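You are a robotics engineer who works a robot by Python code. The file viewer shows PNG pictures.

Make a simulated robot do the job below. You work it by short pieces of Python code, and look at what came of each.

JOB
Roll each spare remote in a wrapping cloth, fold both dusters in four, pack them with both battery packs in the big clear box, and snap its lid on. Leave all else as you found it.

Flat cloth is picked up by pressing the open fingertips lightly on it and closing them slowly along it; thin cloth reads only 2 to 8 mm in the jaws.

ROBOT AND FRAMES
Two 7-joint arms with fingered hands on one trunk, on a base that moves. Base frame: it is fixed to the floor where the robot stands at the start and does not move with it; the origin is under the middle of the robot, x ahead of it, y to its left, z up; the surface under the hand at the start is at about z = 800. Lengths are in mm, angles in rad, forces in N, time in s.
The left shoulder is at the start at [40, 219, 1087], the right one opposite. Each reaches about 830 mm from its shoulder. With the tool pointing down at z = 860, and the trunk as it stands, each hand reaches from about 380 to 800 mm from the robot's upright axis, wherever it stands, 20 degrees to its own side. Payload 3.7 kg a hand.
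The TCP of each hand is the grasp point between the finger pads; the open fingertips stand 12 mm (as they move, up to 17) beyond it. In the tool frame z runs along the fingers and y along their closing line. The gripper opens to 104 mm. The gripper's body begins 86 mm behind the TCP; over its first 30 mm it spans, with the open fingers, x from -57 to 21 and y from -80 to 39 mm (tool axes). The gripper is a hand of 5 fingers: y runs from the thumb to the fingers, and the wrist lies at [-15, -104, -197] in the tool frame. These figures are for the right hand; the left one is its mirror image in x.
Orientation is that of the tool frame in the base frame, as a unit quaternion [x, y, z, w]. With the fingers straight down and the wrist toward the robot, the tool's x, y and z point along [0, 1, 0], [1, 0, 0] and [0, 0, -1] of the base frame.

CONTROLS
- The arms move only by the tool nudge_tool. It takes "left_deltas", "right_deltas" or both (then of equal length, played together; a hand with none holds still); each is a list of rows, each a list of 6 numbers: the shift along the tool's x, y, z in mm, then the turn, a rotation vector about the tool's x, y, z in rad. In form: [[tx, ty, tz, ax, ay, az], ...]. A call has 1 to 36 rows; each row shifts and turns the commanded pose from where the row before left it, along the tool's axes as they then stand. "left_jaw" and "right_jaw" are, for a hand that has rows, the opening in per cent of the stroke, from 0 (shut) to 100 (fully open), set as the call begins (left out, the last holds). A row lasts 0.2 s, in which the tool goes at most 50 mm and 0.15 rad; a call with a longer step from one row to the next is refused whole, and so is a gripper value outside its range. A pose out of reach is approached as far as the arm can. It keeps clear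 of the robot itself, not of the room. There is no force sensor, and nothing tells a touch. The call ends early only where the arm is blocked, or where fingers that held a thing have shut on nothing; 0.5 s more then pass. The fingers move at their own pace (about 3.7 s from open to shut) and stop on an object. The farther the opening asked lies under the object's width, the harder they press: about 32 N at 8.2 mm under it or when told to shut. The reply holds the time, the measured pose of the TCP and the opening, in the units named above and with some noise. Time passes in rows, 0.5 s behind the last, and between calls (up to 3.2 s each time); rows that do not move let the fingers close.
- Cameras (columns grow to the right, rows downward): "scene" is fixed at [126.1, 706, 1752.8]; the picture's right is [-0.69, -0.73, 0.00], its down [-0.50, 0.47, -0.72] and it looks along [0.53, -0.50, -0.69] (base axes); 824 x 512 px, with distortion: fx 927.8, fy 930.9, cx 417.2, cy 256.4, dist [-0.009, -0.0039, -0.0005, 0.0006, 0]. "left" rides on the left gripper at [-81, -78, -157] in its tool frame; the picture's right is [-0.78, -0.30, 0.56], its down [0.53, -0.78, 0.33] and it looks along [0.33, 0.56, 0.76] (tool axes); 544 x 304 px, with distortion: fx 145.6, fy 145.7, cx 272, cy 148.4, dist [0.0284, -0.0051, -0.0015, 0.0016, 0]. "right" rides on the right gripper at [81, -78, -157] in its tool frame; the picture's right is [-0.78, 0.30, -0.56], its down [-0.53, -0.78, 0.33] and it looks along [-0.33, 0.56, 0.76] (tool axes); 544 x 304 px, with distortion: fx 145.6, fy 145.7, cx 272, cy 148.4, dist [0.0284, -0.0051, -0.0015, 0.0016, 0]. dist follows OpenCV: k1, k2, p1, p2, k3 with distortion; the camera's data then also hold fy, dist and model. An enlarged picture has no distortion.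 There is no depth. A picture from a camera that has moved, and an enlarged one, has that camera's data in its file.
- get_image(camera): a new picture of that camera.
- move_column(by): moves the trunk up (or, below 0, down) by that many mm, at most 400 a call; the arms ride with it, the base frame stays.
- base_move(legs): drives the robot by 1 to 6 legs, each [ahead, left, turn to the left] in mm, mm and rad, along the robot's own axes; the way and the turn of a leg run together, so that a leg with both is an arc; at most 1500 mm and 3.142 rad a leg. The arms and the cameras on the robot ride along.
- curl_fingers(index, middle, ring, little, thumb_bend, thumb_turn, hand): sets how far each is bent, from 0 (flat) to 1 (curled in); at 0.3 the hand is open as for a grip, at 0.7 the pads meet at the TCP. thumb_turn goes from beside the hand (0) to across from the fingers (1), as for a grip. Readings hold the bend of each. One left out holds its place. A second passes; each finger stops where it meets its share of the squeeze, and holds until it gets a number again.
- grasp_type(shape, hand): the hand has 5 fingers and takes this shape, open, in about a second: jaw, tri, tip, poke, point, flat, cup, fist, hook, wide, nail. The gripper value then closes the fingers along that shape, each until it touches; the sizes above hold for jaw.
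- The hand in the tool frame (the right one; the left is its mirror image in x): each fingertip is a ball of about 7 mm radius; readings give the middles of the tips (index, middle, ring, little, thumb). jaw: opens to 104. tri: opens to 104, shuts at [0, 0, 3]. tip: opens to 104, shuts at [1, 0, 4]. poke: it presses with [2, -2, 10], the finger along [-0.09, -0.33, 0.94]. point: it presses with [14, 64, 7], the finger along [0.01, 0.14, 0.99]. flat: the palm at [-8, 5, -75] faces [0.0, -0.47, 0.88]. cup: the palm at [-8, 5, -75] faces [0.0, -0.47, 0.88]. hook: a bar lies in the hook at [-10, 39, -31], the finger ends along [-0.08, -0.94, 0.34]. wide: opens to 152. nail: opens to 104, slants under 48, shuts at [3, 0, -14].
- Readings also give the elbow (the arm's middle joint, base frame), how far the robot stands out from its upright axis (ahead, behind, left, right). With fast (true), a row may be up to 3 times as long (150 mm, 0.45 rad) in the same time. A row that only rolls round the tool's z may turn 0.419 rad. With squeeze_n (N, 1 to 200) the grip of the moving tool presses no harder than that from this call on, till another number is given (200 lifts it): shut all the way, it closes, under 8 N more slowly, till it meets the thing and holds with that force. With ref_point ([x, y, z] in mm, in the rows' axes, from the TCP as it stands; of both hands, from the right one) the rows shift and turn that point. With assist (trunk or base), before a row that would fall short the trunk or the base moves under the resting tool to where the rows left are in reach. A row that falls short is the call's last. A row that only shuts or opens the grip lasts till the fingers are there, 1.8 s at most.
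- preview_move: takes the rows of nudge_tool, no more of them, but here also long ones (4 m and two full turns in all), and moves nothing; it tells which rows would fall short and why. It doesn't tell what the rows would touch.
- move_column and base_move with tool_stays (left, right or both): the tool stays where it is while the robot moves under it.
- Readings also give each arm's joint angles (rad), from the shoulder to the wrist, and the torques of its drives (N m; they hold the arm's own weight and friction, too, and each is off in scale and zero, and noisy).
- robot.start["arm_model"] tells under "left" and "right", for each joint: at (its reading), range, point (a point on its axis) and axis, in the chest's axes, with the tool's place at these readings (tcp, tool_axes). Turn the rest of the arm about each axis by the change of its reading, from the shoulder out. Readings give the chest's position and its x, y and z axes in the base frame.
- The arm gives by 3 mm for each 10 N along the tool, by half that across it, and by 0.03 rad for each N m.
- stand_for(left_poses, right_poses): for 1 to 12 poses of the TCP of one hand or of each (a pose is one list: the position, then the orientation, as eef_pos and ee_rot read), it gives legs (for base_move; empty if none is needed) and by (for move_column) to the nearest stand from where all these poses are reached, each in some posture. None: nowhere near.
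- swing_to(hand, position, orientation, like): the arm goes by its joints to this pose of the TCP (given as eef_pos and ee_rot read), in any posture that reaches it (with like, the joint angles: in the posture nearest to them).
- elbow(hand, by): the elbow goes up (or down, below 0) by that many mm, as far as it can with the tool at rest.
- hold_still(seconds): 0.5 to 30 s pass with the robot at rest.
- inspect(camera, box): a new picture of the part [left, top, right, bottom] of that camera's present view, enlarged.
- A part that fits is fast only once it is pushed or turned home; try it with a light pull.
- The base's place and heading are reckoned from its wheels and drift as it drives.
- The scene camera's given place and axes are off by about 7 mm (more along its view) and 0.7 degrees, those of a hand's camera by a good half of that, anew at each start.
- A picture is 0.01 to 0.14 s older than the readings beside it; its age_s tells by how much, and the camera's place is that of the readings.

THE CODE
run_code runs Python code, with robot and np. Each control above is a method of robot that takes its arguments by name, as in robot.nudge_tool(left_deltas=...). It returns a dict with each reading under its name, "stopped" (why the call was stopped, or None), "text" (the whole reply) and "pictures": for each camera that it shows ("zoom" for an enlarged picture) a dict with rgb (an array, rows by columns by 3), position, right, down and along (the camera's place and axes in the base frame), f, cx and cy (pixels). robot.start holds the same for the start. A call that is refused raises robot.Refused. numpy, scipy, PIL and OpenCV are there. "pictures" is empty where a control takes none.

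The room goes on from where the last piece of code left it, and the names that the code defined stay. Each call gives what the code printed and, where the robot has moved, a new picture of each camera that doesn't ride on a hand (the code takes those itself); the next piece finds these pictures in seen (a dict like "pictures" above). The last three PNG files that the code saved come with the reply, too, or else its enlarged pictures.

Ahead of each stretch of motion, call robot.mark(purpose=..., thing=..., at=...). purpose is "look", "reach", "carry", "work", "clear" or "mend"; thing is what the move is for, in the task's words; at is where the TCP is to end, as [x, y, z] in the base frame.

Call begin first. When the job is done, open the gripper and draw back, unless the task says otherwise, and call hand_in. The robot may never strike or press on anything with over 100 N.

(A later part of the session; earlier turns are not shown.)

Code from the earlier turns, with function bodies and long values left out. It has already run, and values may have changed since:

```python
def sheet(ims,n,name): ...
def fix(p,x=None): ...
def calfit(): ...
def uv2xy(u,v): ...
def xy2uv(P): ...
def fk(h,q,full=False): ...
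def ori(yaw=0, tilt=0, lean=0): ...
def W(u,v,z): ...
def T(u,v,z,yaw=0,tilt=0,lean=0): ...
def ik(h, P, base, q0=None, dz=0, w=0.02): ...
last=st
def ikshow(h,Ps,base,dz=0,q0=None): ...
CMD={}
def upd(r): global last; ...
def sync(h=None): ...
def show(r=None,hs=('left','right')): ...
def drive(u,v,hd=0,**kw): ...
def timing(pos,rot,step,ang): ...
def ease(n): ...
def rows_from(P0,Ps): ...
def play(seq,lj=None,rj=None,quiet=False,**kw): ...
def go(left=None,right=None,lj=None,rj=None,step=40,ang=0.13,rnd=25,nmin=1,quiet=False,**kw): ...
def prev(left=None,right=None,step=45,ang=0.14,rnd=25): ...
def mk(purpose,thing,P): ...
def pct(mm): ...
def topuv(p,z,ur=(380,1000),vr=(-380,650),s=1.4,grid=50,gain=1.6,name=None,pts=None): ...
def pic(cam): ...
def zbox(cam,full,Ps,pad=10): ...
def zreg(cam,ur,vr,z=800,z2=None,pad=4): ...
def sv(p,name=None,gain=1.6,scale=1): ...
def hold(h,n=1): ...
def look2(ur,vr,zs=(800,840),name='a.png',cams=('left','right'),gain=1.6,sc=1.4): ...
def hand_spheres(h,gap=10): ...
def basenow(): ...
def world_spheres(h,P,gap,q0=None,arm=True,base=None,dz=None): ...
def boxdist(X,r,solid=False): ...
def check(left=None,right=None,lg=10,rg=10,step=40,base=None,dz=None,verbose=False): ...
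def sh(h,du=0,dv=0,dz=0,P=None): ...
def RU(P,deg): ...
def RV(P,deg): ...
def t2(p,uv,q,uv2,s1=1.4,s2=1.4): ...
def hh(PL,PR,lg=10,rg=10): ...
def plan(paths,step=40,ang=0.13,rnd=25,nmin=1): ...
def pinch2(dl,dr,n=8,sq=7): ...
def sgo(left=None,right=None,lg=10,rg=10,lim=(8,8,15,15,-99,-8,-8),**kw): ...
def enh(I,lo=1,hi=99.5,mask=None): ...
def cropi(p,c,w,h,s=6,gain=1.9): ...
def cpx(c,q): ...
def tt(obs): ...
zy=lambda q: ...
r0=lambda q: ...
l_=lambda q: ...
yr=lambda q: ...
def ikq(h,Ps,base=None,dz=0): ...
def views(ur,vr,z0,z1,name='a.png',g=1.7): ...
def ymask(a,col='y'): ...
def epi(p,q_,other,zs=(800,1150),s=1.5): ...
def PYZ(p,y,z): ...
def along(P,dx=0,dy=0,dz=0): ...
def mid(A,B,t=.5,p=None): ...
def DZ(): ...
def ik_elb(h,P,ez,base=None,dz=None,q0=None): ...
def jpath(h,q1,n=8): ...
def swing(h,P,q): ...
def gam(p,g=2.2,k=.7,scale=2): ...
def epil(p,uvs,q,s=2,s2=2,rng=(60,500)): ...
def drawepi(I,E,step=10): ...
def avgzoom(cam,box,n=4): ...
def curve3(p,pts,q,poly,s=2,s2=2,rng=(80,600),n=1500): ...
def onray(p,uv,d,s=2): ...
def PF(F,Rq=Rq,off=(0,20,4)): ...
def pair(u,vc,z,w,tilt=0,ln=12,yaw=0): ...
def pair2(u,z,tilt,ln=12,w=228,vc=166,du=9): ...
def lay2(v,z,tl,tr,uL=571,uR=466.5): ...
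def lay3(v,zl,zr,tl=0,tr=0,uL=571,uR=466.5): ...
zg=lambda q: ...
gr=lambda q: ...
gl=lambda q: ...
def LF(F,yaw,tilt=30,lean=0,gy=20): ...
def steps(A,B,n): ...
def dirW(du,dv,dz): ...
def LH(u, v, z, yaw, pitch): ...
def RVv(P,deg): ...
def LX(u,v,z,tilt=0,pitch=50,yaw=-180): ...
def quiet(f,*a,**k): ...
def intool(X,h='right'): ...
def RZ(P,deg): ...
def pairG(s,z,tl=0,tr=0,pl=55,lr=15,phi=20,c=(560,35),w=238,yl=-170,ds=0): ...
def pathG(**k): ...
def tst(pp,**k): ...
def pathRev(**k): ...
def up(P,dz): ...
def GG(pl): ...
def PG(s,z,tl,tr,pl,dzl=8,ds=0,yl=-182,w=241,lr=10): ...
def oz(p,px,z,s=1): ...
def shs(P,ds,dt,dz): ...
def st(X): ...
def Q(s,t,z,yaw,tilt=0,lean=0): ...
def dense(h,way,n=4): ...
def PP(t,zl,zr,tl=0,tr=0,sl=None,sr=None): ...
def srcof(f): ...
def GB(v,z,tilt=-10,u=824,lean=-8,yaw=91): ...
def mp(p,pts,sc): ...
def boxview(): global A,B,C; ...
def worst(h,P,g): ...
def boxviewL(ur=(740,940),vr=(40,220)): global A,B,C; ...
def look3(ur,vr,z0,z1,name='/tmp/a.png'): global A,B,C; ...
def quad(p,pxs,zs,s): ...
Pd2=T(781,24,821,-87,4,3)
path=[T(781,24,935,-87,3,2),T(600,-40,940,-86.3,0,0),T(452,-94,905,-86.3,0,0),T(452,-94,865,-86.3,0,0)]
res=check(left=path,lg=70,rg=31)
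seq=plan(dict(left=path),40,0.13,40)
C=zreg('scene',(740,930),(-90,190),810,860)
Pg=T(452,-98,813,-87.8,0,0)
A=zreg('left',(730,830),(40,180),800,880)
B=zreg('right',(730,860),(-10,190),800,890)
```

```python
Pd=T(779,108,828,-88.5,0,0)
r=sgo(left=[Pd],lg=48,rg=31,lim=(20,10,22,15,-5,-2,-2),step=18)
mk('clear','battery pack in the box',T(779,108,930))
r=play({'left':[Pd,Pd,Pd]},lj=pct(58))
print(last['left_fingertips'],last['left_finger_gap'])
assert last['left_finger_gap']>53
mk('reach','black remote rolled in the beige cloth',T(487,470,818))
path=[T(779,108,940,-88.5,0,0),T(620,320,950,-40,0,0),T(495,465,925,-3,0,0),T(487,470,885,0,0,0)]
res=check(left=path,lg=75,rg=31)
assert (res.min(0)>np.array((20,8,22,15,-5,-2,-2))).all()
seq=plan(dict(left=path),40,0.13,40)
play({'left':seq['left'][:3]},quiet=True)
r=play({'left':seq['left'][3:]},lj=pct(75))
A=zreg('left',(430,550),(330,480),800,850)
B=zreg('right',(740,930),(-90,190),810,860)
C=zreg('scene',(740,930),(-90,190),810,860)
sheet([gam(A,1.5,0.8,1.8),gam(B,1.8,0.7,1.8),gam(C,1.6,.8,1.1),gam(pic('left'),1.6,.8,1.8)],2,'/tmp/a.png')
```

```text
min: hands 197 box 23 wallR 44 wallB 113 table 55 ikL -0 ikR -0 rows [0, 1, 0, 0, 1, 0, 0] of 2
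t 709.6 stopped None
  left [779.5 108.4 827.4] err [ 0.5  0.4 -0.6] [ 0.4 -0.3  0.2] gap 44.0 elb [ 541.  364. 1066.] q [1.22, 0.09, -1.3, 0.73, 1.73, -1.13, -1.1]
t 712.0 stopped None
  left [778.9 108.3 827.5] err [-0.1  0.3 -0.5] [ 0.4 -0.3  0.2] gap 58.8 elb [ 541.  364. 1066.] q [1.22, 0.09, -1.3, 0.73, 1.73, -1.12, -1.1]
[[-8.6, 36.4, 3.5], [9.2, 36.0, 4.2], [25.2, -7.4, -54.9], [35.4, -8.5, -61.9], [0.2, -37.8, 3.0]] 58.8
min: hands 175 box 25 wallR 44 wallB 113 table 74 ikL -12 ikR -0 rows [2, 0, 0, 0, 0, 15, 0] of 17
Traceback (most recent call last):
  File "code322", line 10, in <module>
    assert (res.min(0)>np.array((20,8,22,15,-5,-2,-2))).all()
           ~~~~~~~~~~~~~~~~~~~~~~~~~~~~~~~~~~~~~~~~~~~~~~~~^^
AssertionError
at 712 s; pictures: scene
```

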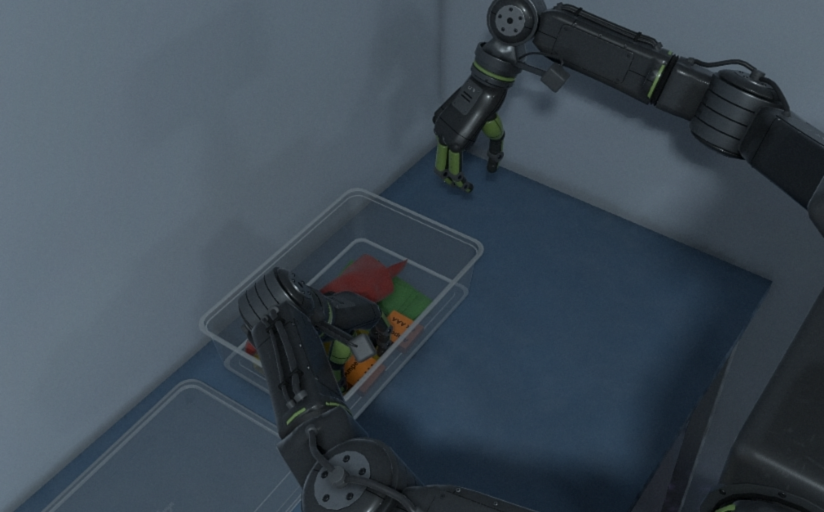

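```python
for dz in (82,146):
  for tilt in (0,-10,-20):
    print('dz',dz,'tilt',tilt)
    ikq('left',[CMD['left'],T(779,108,940,-88.5,0,0),T(620,320,950,-40,0,0),T(520,450,900,-5,tilt,0),T(487,470,880,0,tilt,0),T(487,470,818,0,tilt,0)][0:],dz=dz)
```

```text
dz 82 tilt 0
[779. 108. 828.] err 0.0 [1.22, 0.07, -1.29, 0.68, 1.74, -1.13, -1.13] elb [ 538.  356. 1067.] wr [ 791.  213. 1025.]
[779. 108. 940.] err 0.0 [1.39, 0.14, -1.26, 0.86, 1.76, -1.25, -0.94] elb [ 550.  379. 1118.] wr [ 791.  213. 1137.]
[620. 320. 950.] err 0.0 [1.11, 1.13, -1.11, 2.19, 1.23, -1.09, 0.34] elb [ 376.  632. 1110.] wr [ 550.  399. 1147.]
[520. 450. 900.] err 0.0 [1.01, 1.71, -1.4, 2.51, 0.72, -0.86, 1.04] elb [ 216.  669. 1186.] wr [ 417.  474. 1097.]
[487. 470. 880.] err 7.8 [0.44, 1.86, -1.09, 2.51, 0.45, -0.67, 1.35] elb [ 212.  661. 1240.] wr [ 389.  494. 1076.]
[487. 470. 818.] err 0.0 [0.38, 1.69, -1.22, 2.43, 0.13, -0.75, 1.51] elb [ 235.  669. 1190.] wr [ 383.  485. 1015.]
dz 82 tilt -10
[779. 108. 828.] err 0.0 [1.22, 0.07, -1.29, 0.68, 1.74, -1.13, -1.13] elb [ 538.  356. 1067.] wr [ 791.  213. 1025.]
[779. 108. 940.] err 0.0 [1.39, 0.14, -1.26, 0.86, 1.76, -1.25, -0.94] elb [ 550.  379. 1118.] wr [ 791.  213. 1137.]
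[620. 320. 950.] err 0.0 [1.11, 1.13, -1.11, 2.19, 1.23, -1.09, 0.34] elb [ 376.  632. 1110.] wr [ 550.  399. 1147.]
[520. 450. 900.] err 0.0 [0.99, 1.61, -1.25, 2.42, 1.02, -1.05, 0.87] elb [ 245.  670. 1171.] wr [ 453.  471. 1112.]
[487. 470. 880.] err 0.0 [0.93, 1.73, -1.36, 2.48, 0.88, -0.94, 0.99] elb [ 212.  668. 1193.] wr [ 418.  485. 1092.]
[487. 470. 818.] err 0.0 [0.83, 1.63, -1.49, 2.38, 0.61, -0.85, 1.14] elb [ 238.  670. 1170.] wr [ 418.  485. 1030.]
dz 82 tilt -20
[779. 108. 828.] err 0.0 [1.22, 0.07, -1.29, 0.68, 1.74, -1.13, -1.13] elb [ 538.  356. 1067.] wr [ 791.  213. 1025.]
[779. 108. 940.] err 0.0 [1.39, 0.14, -1.26, 0.86, 1.76, -1.25, -0.94] elb [ 550.  379. 1118.] wr [ 791.  213. 1137.]
[620. 320. 950.] err 0.0 [1.11, 1.13, -1.11, 2.19, 1.23, -1.09, 0.34] elb [ 376.  632. 1110.] wr [ 550.  399. 1147.]
[520. 450. 900.] err 0.0 [1.01, 1.49, -1.19, 2.32, 1.21, -1.26, 0.77] elb [ 277.  667. 1153.] wr [ 491.  468. 1121.]
[487. 470. 880.] err 0.0 [0.95, 1.62, -1.26, 2.38, 1.14, -1.13, 0.85] elb [ 240.  670. 1174.] wr [ 456.  485. 1101.]
[487. 470. 818.] err 0.0 [0.84, 1.54, -1.37, 2.3, 0.93, -1.0, 0.94] elb [ 259.  669. 1154.] wr [ 456.  485. 1039.]
dz 146 tilt 0
[779. 108. 828.] err 0.0 [1.15, -0.08, -1.26, 0.36, 1.77, -1.09, -1.38] elb [ 529.  311. 1113.] wr [ 791.  213. 1025.]
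[779. 108. 940.] err 0.0 [1.29, 0.11, -1.28, 0.79, 1.74, -1.18, -1.03] elb [ 544.  371. 1151.] wr [ 791.  213. 1137.]
[620. 320. 950.] err 0.0 [0.85, 1.09, -1.04, 2.15, 1.06, -1.01, 0.3] elb [ 365.  626. 1135.] wr [ 550.  399. 1147.]
[520. 450. 900.] err 0.0 [0.66, 1.61, -1.31, 2.41, 0.39, -0.78, 1.23] elb [ 244.  670. 1231.] wr [ 417.  474. 1097.]
[487. 470. 880.] err 0.0 [0.61, 1.68, -1.44, 2.43, 0.14, -0.75, 1.48] elb [ 230.  669. 1247.] wr [ 383.  485. 1077.]
[487. 470. 818.] err 0.0 [0.52, 1.52, -1.5, 2.27, -0.08, -0.74, 1.62] elb [ 253.  668. 1205.] wr [ 382.  485. 1015.]
dz 146 tilt -10
[779. 108. 828.] err 0.0 [1.15, -0.08, -1.26, 0.36, 1.77, -1.09, -1.38] elb [ 529.  311. 1113.] wr [ 791.  213. 1025.]
[779. 108. 940.] err 0.0 [1.29, 0.11, -1.28, 0.79, 1.74, -1.18, -1.03] elb [ 544.  371. 1151.] wr [ 791.  213. 1137.]
[620. 320. 950.] err 0.0 [0.85, 1.09, -1.04, 2.15, 1.06, -1.01, 0.3] elb [ 365.  626. 1135.] wr [ 550.  399. 1147.]
[520. 450. 900.] err 0.0 [0.67, 1.53, -1.18, 2.35, 0.77, -0.94, 0.97] elb [ 261.  668. 1214.] wr [ 453.  471. 1112.]
[487. 470. 880.] err 0.0 [0.6, 1.62, -1.27, 2.38, 0.59, -0.84, 1.16] elb [ 241.  670. 1236.] wr [ 418.  485. 1092.]
[487. 470. 818.] err 0.0 [0.51, 1.49, -1.34, 2.24, 0.38, -0.78, 1.27] elb [ 260.  667. 1198.] wr [ 418.  485. 1030.]
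dz 146 tilt -20
[779. 108. 828.] err 0.0 [1.15, -0.08, -1.26, 0.36, 1.77, -1.09, -1.38] elb [ 529.  311. 1113.] wr [ 791.  213. 1025.]
[779. 108. 940.] err 0.0 [1.29, 0.11, -1.28, 0.79, 1.74, -1.18, -1.03] elb [ 544.  371. 1151.] wr [ 791.  213. 1137.]
[620. 320. 950.] err 0.0 [0.85, 1.09, -1.04, 2.15, 1.06, -1.01, 0.3] elb [ 365.  626. 1135.] wr [ 550.  399. 1147.]
[520. 450. 900.] err 0.0 [0.72, 1.42, -1.11, 2.25, 1.02, -1.13, 0.81] elb [ 284.  664. 1192.] wr [ 491.  468. 1121.]
[487. 470. 880.] err 0.0 [0.64, 1.54, -1.18, 2.29, 0.92, -1.0, 0.93] elb [ 258.  669. 1216.] wr [ 456.  485. 1101.]
[487. 470. 818.] err 0.0 [0.55, 1.43, -1.25, 2.17, 0.75, -0.91, 0.99] elb [ 273.  664. 1183.] wr [ 456.  485. 1039.]
at 712 s; pictures: none, as the robot has not moved
```

```python
upd(robot.move_column(by=64)); sync()
print(xy2uv(CMD['left'][0]).round(),DZ())
path=[T(779,112,945,-88.5,0,0),T(640,300,950,-42,-3,0),T(520,450,910,-5,-8,0),T(489,470,880,0,-6,0)]
res=check(left=path,lg=75,rg=31)
assert (res.min(0)>np.array((20,8,22,15,-5,-2,-2))).all()
r=go(left=path,lj=pct(75),step=40,rnd=45)
A=zreg('left',(430,550),(330,480),800,850)
B=zreg('right',(740,930),(-90,190),810,860)
C=zreg('scene',(740,930),(-90,190),810,860)
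sheet([gam(A,1.5,0.8,1.8),gam(B,1.8,0.7,1.8),gam(C,1.6,.8,1.1),gam(pic('left'),1.6,.8,1.8)],2,'/tmp/a.png')
```

```text
[779. 108. 890.] 145.10000000000014
min: hands 191 box 39 wallR 44 wallB 113 table 112 ikL -0 ikR -0 rows [1, 0, 0, 0, 15, 2, 0] of 16
t 717.4 stopped None
  left [487.8 468.4 878.4] err [-1.2 -1.6 -1.6] [-0.  -0.5 -0.1] gap 75.5 elb [ 235.  671. 1240.] q [0.77, 1.66, -1.51, 2.41, 0.42, -0.79, 1.28]
at 717 s; pictures: scene, a.png
```

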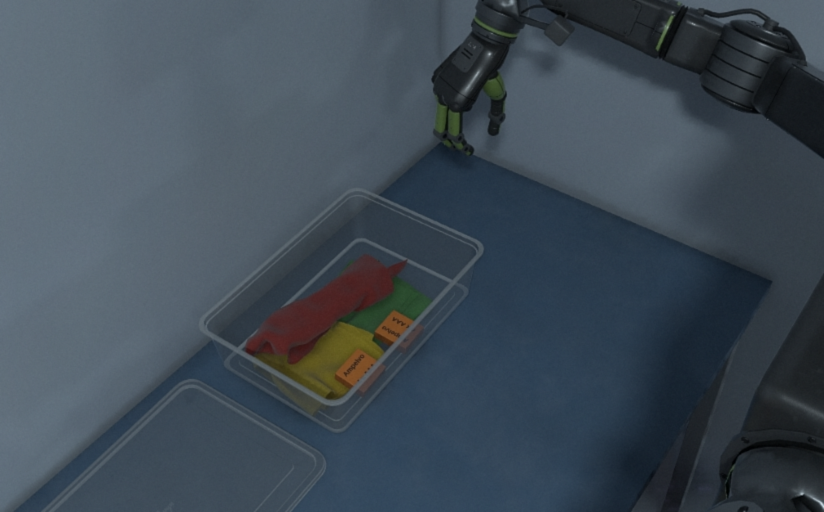

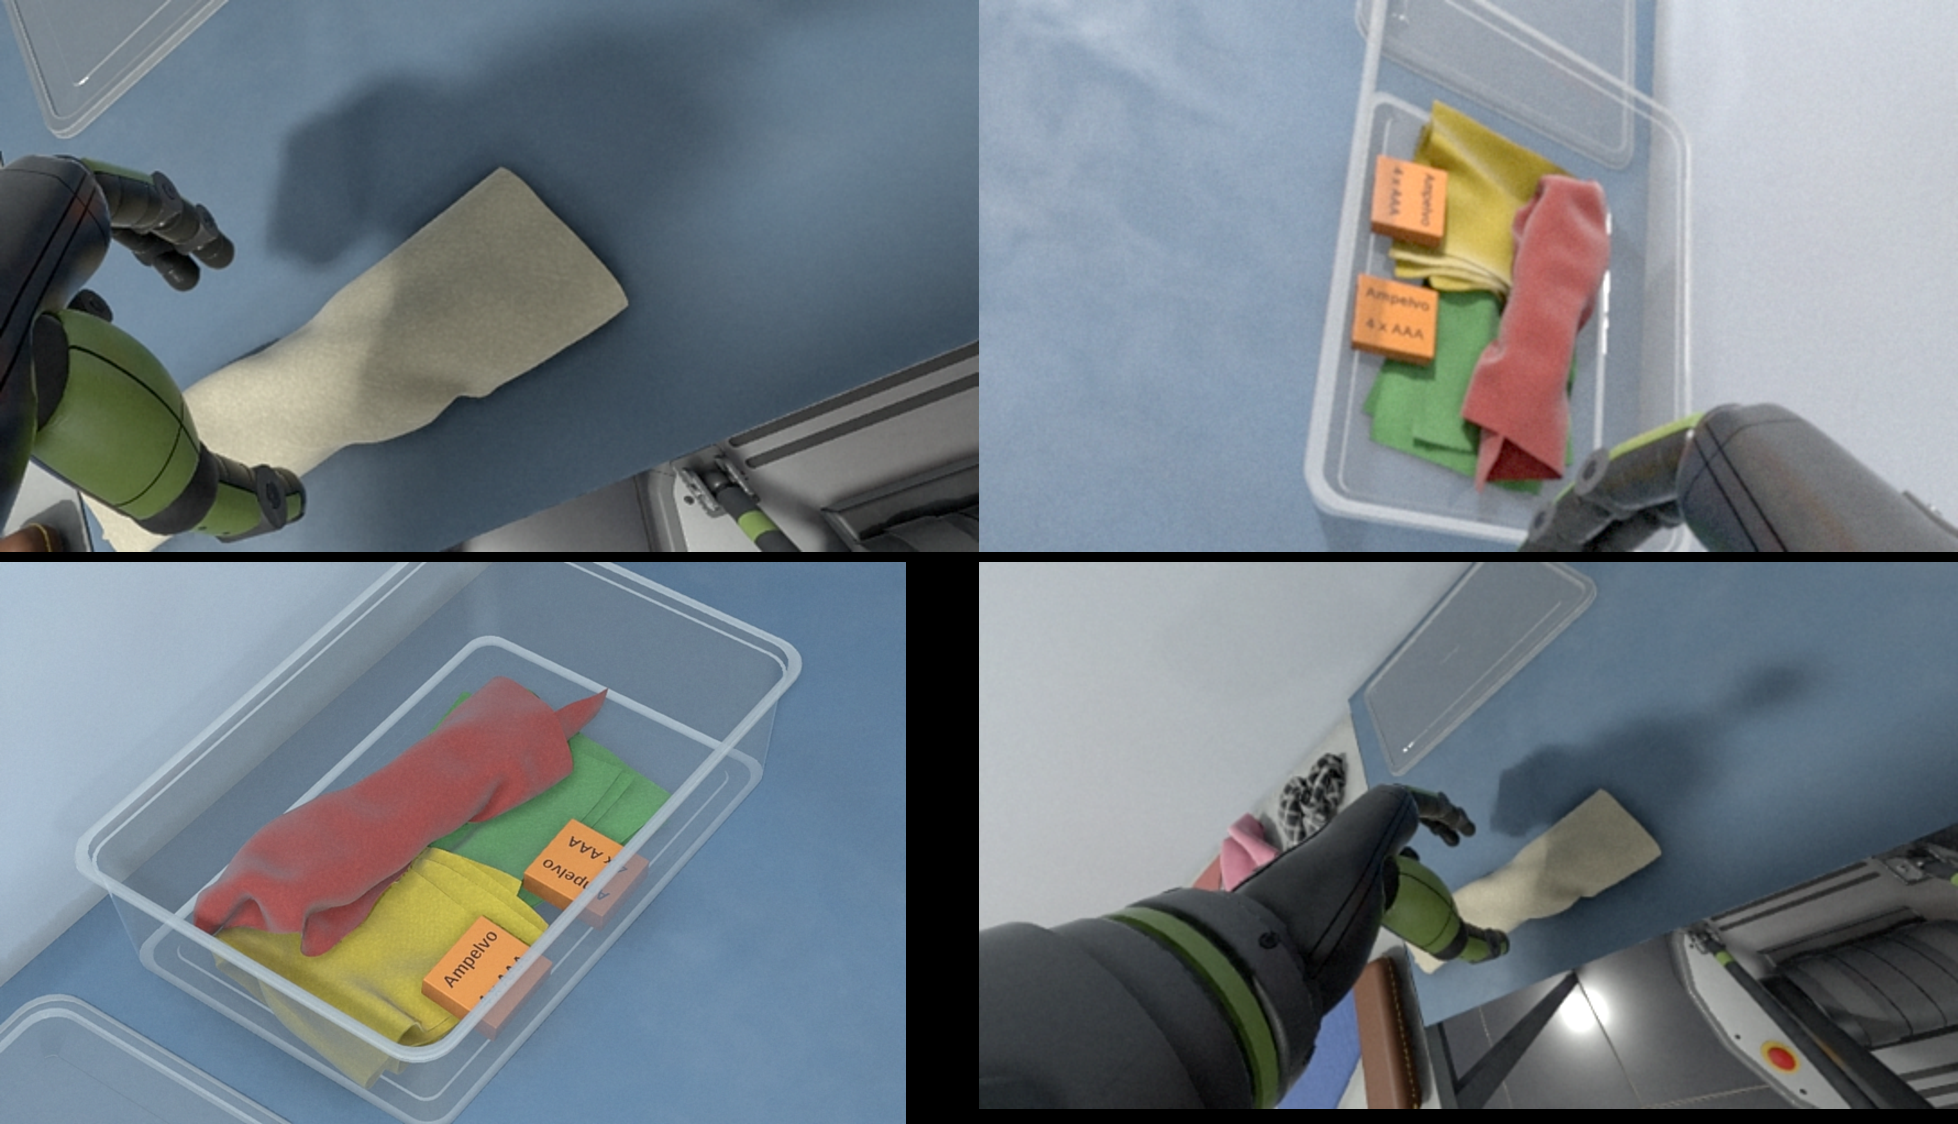

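```python
Lb=pic('left')
A2=zreg('left',(440,540),(400,600),800,830)
Zl1=zreg('left',(700,760),(520,590),800,815)
Zl2=zreg('left',(700,780),(220,330),800,815)
sheet([topuv(A,812,(420,560),(330,610),3.4,grid=20),topuv(A2,812,(420,560),(330,610),3.4,grid=20),gam(Zl1,1.8,.7,1.8),gam(Zl2,1.8,.7,1.8)],2,'/tmp/a.png')
```

```text
at 717 s; pictures: a.png
```

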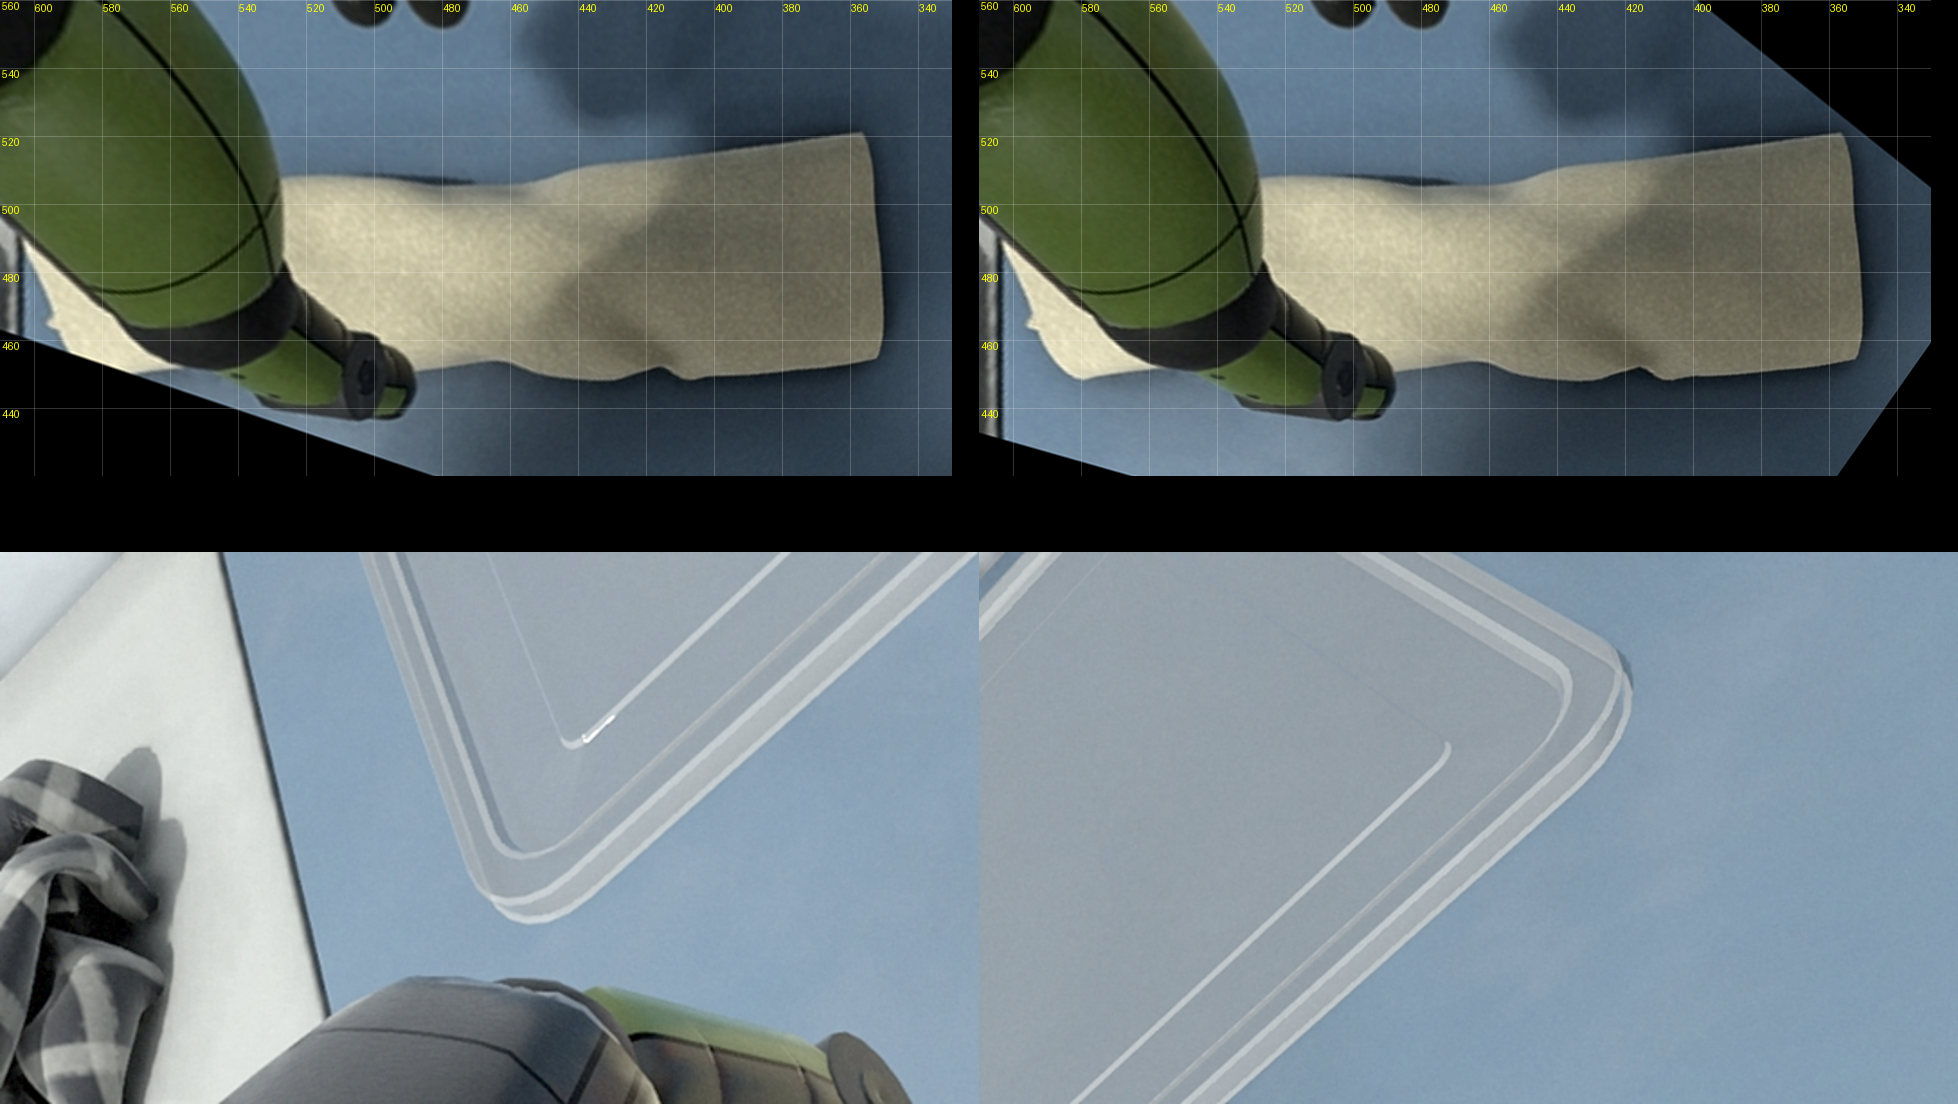

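```python
Pg=T(479,471,818,0,-2,0)
r=sgo(left=[T(480,471,845,0,-3,0),Pg],lg=75,rg=31,lim=(20,10,22,15,-5,-2,-2),step=20,rnd=12)
A=zreg('left',(440,520),(400,500),800,830)
r=play({'left':[Pg]},lj=0,squeeze_n=12)
print(last['left_fingertips'],last['left_finger_gap'])
B=zreg('left',(440,520),(400,500),800,830)
sheet([gam(A,1.5,0.8,1.8),gam(B,1.5,0.8,1.8)],2,'/tmp/a.png')
```

```text
min: hands 609 box 113 wallR 44 wallB 113 table 47 ikL -0 ikR -0 rows [0, 0, 0, 0, 1, 0, 0] of 2
t 718.9 stopped None
  left [477.8 469.2 815.6] err [-1.2 -1.8 -2.4] [ 0.1 -0.3 -0.4] gap 75.5 elb [ 255.  670. 1209.] q [0.65, 1.54, -1.65, 2.3, -0.06, -0.75, 1.62]
t 721.8 stopped None
  left [478.2 468.7 816.6] err [-0.8 -2.3 -1.4] [ 0.1 -0.3 -0.4] gap 31.1 elb [ 256.  670. 1209.] q [0.65, 1.54, -1.65, 2.3, -0.05, -0.76, 1.62]
[[-8.9, 18.4, 4.8], [9.6, 18.1, 4.1], [24.8, -7.6, -60.5], [36.2, -6.9, -66.1], [1.0, -34.1, 3.7]] 31.1
at 723 s; pictures: scene, a.png
```

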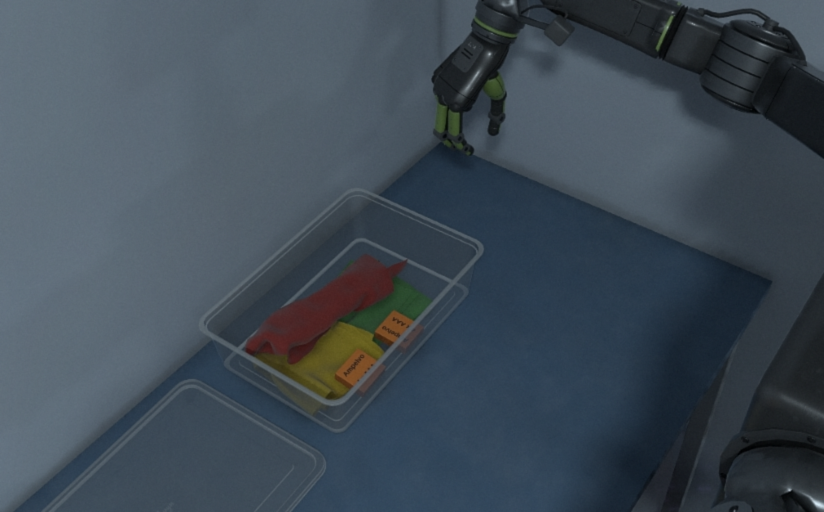

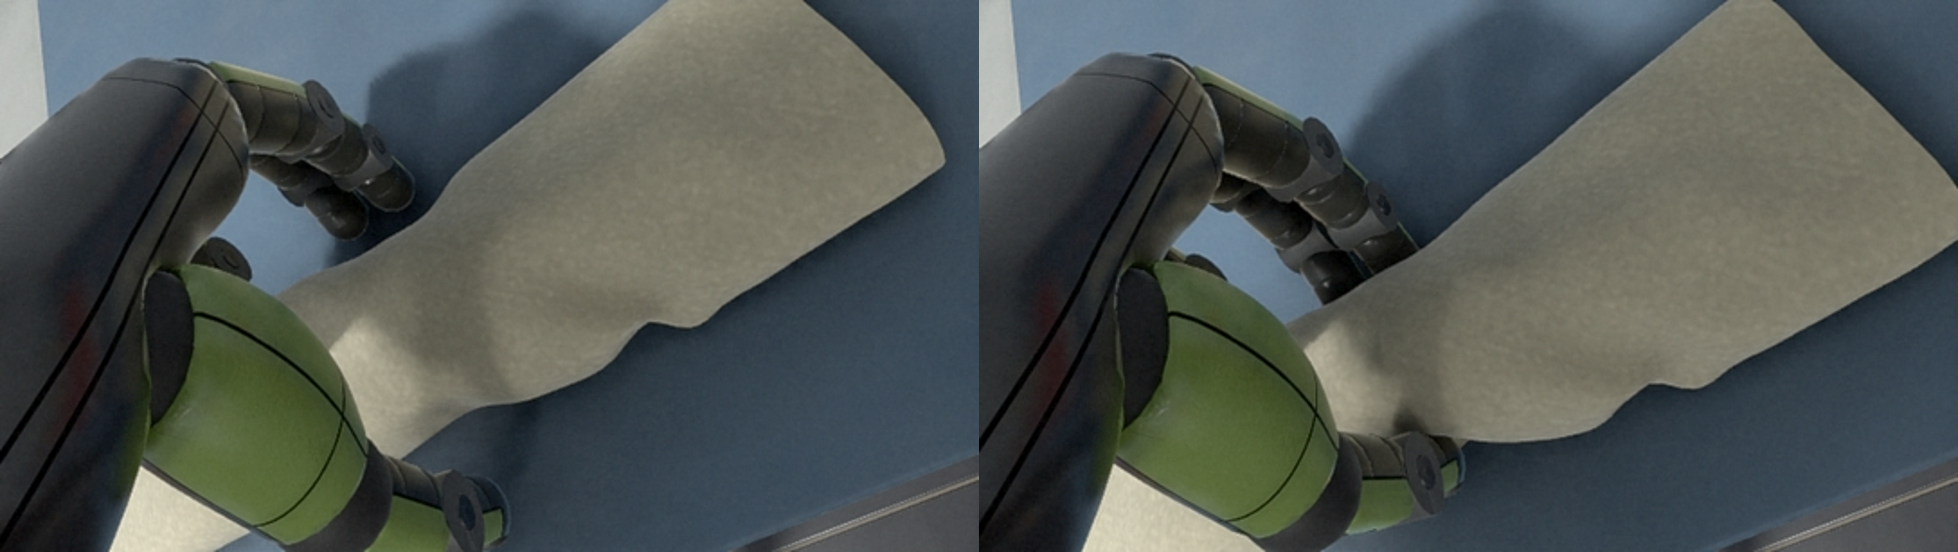

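```python
mk('carry','black remote rolled in the beige cloth, into the box',T(812,48,845))
r=sgo(left=[T(484,469,862,0,-3,0)],lg=32,rg=31,lim=(20,10,22,15,-5,-2,-2),step=16)
print(last['left_fingertips'],last['left_finger_gap'])
A=zreg('left',(440,530),(330,500),800,880)
sheet([gam(A,1.5,0.8,1.8),gam(pic('left'),1.6,.8,1.8)],2,'/tmp/a.png')
```

```text
min: hands 604 box 113 wallR 44 wallB 113 table 69 ikL -0 ikR -0 rows [1, 0, 0, 0, 0, 0, 0] of 2
t 725.1 stopped None
  left [482.7 467.1 860.7] err [-1.3 -1.9 -1.3] [-0.1 -0.2 -0.1] gap 31.1 elb [ 239.  671. 1234.] q [0.7, 1.64, -1.56, 2.4, 0.17, -0.77, 1.45]
[[-8.5, 17.7, 4.1], [9.6, 18.1, 4.1], [24.5, -3.6, -64.4], [37.1, -5.6, -70.1], [0.3, -34.0, 2.8]] 31.1
at 725 s; pictures: scene, a.png
```

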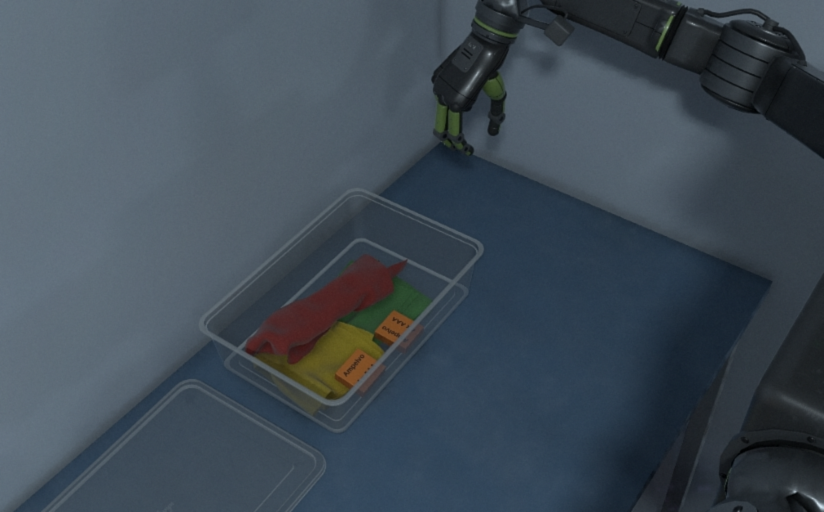

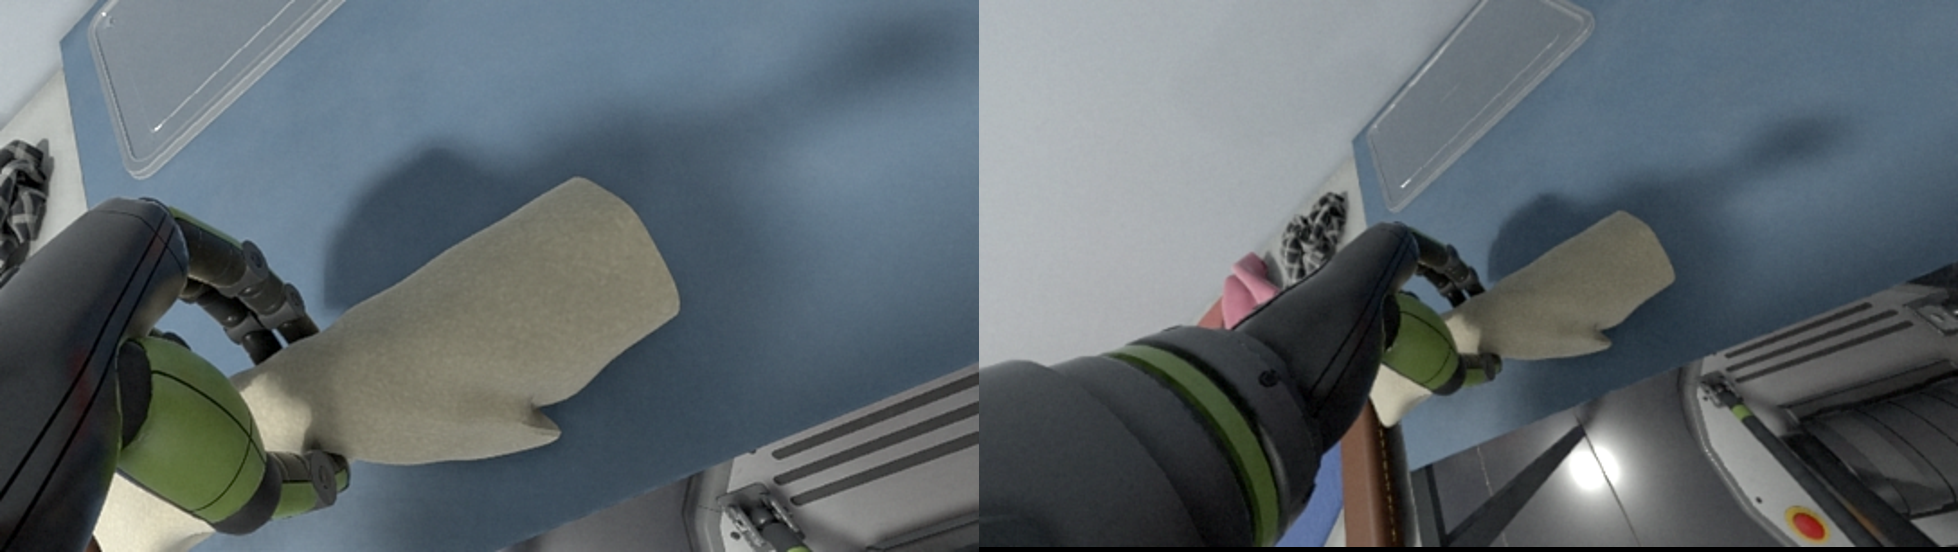

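```python
path=[T(540,430,920,0,-3,0),T(660,250,1000,0,0,0),T(690,110,1005,1,0,0)]
r=sgo(left=path,lg=32,rg=31,lim=(20,10,22,15,-5,-2,-2),step=34,rnd=60)
print(last['left_fingertips'],last['left_finger_gap'])
A=zreg('left',(640,740),(-30,140),900,1020)
B=zreg('right',(640,740),(-30,240),880,1020)
C=zreg('scene',(640,740),(-30,240),860,1020)
sheet([gam(A,1.5,0.8,1.8),gam(B,1.8,0.7,1.8),gam(C,1.6,.8,1.1),gam(pic('right'),1.6,.8,1.8)],2,'/tmp/a.png')
```

```text
min: hands 187 box 110 wallR 44 wallB 113 table 103 ikL -0 ikR -0 rows [13, 10, 0, 0, 0, 1, 0] of 14
t 729.4 stopped None
  left [ 690.4  109.3 1004.8] err [ 0.4 -0.7 -0.2] [-0.2 -0.1 -0.2] gap 31.1 elb [ 543.  412. 1159.] q [1.32, 0.25, -1.39, 1.8, 0.7, -1.68, 1.44]
[[-8.5, 17.7, 4.1], [9.6, 18.1, 4.1], [24.5, -3.6, -64.4], [37.1, -5.6, -70.1], [1.3, -33.8, 2.6]] 31.1
at 729 s; pictures: scene, a.png
```

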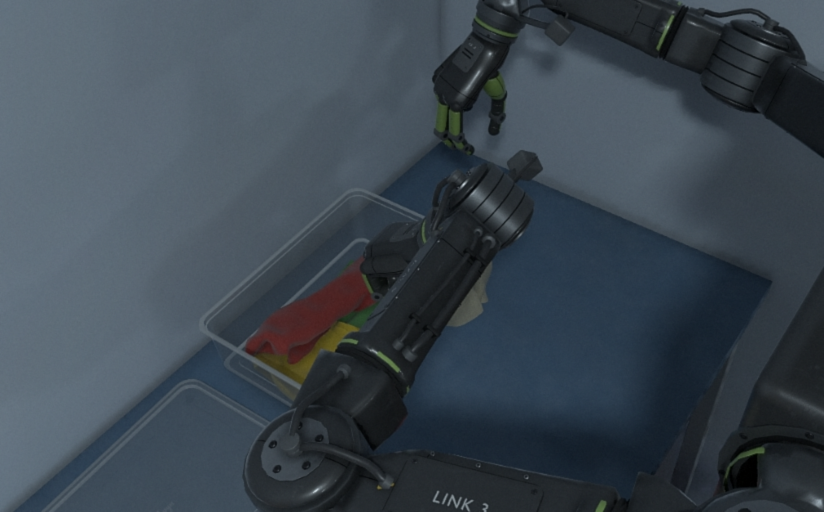

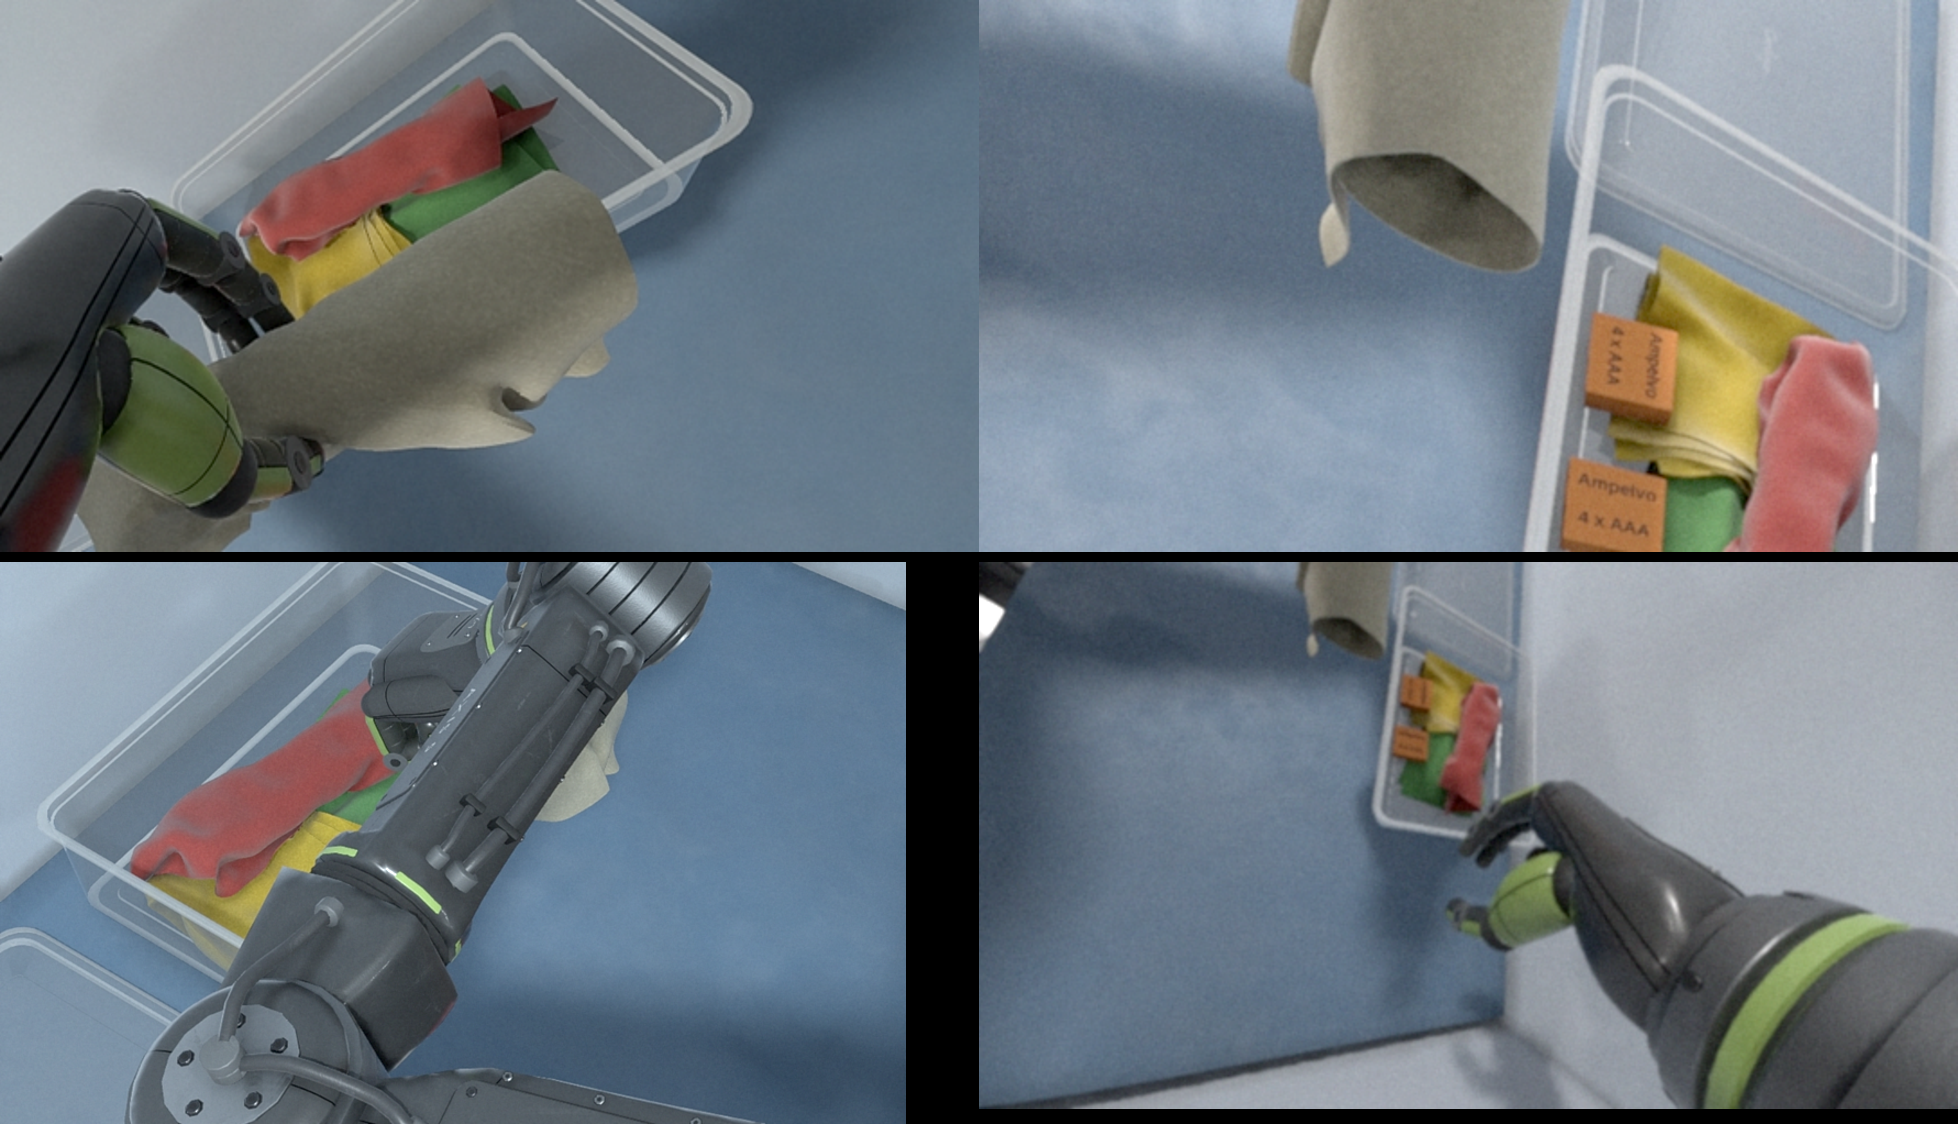

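```python
print('hem tip',t2(A,(598,376),B,(1328-979,266),1.8,1.8))
print('end far',t2(A,(556,171),B,(1540-979,250),1.8,1.8))
print('end near',t2(A,(636,300),B,(1335-979,165),1.8,1.8))
print('pleat',t2(A,(534,432),C,(606,792-562),1.8,1.1))
Bx=zreg('right',(740,930),(-90,190),810,860)
sheet([topuv(Bx,825,(720,960),(-120,220),2.7,grid=20),topuv(A,825,(720,960),(-120,220),2.7,grid=20)],2,'/tmp/a.png')
for P in [T(870,46,930,1.5,5,0),T(850,46,890,1.5,3,0),T(815,46,850,1.5,0,0),T(810,46,845,1.5,0,0),T(805,46,845,1.5,0,0)]: print(worst('left',P,32),worst('left',P,66))
```

```text
hem tip (array([654.,  11., 925.]), np.float64(0.1))
end far (array([708., -11., 991.]), np.float64(1.9))
end near (array([660.,  -6., 983.]), np.float64(0.5))
pleat (array([640.,  40., 950.]), np.float64(1.4))
(64, array([893.,  41., 928.]), 7, 0) (53, array([910.,  41., 930.]), 7, 0)
(61, array([883.,  41., 905.]), 8, 0) (48, array([897.,  41., 905.]), 8, 0)
(35, array([783.,  45., 865.]), 9, 0) (19, array([768.,  45., 865.]), 9, 0)
(29, array([778.,  45., 860.]), 9, 0) (14, array([763.,  45., 860.]), 9, 0)
(24, array([773.,  45., 860.]), 9, 0) (9, array([758.,  45., 860.]), 9, 0)
at 729 s; pictures: a.png
```

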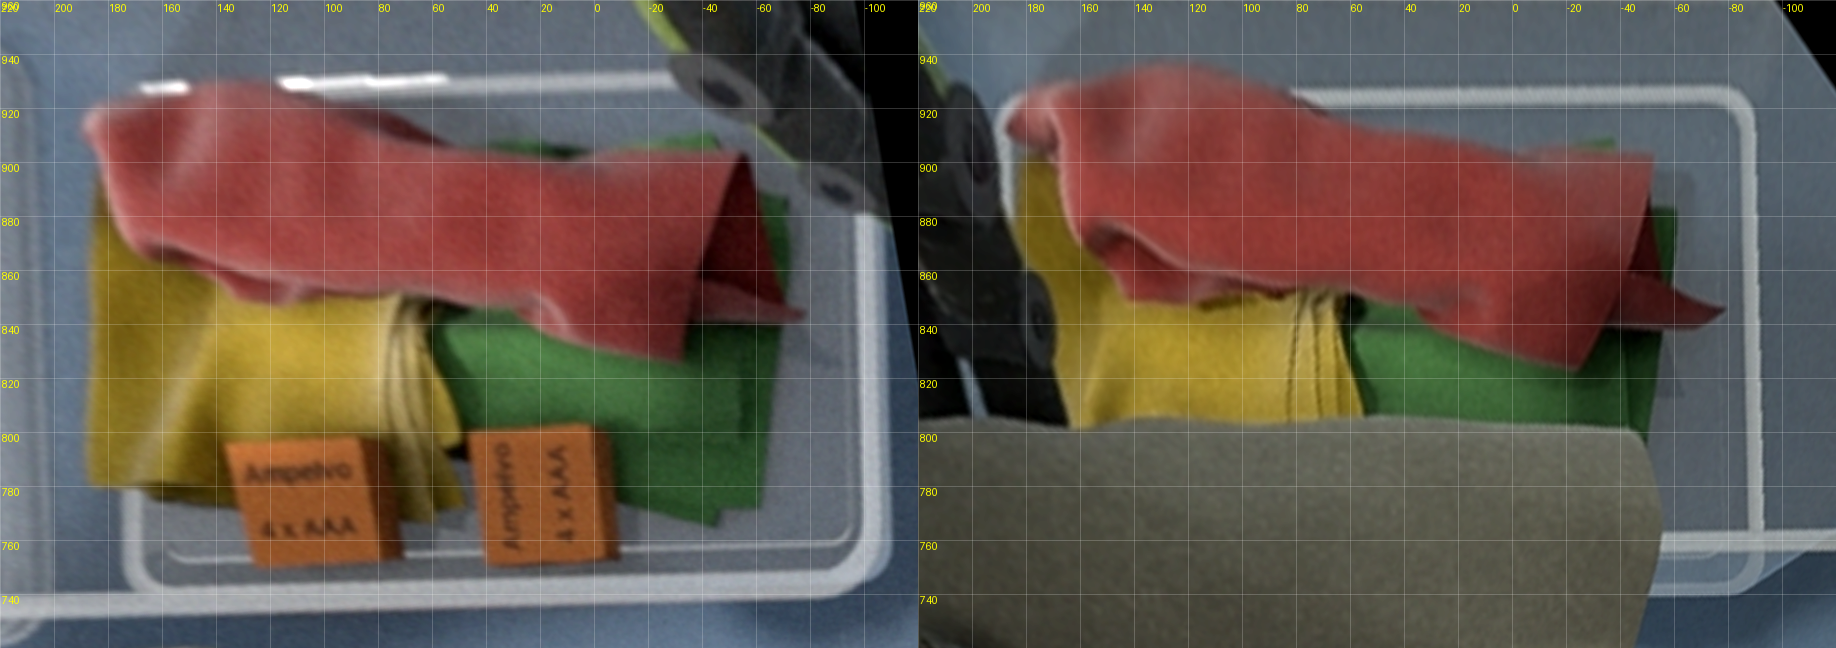

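```python
path=[T(830,50,1000,1.5,4,0),T(874,43,960,1.5,6,0),T(876,43,900,1.5,6,0)]
r=sgo(left=path,lg=32,rg=31,lim=(20,10,22,15,-5,-2,-2),step=30,rnd=40)
look3((790,920),(-80,190),810,900)
```

```text
min: hands 64 box 44 wallR 44 wallB 52 table 123 ikL -1 ikR -0 rows [8, 8, 0, 8, 8, 8, 0] of 9
t 732.2 stopped None
  left [878.   41.5 900.1] err [ 2.  -1.5  0.1] [-0.2 -0.1 -0.1] gap 31.1 elb [ 521.  231. 1149.] q [1.27, -0.33, -1.48, 0.38, 0.64, -0.88, 1.04]
at 732 s; pictures: scene, a.png
```

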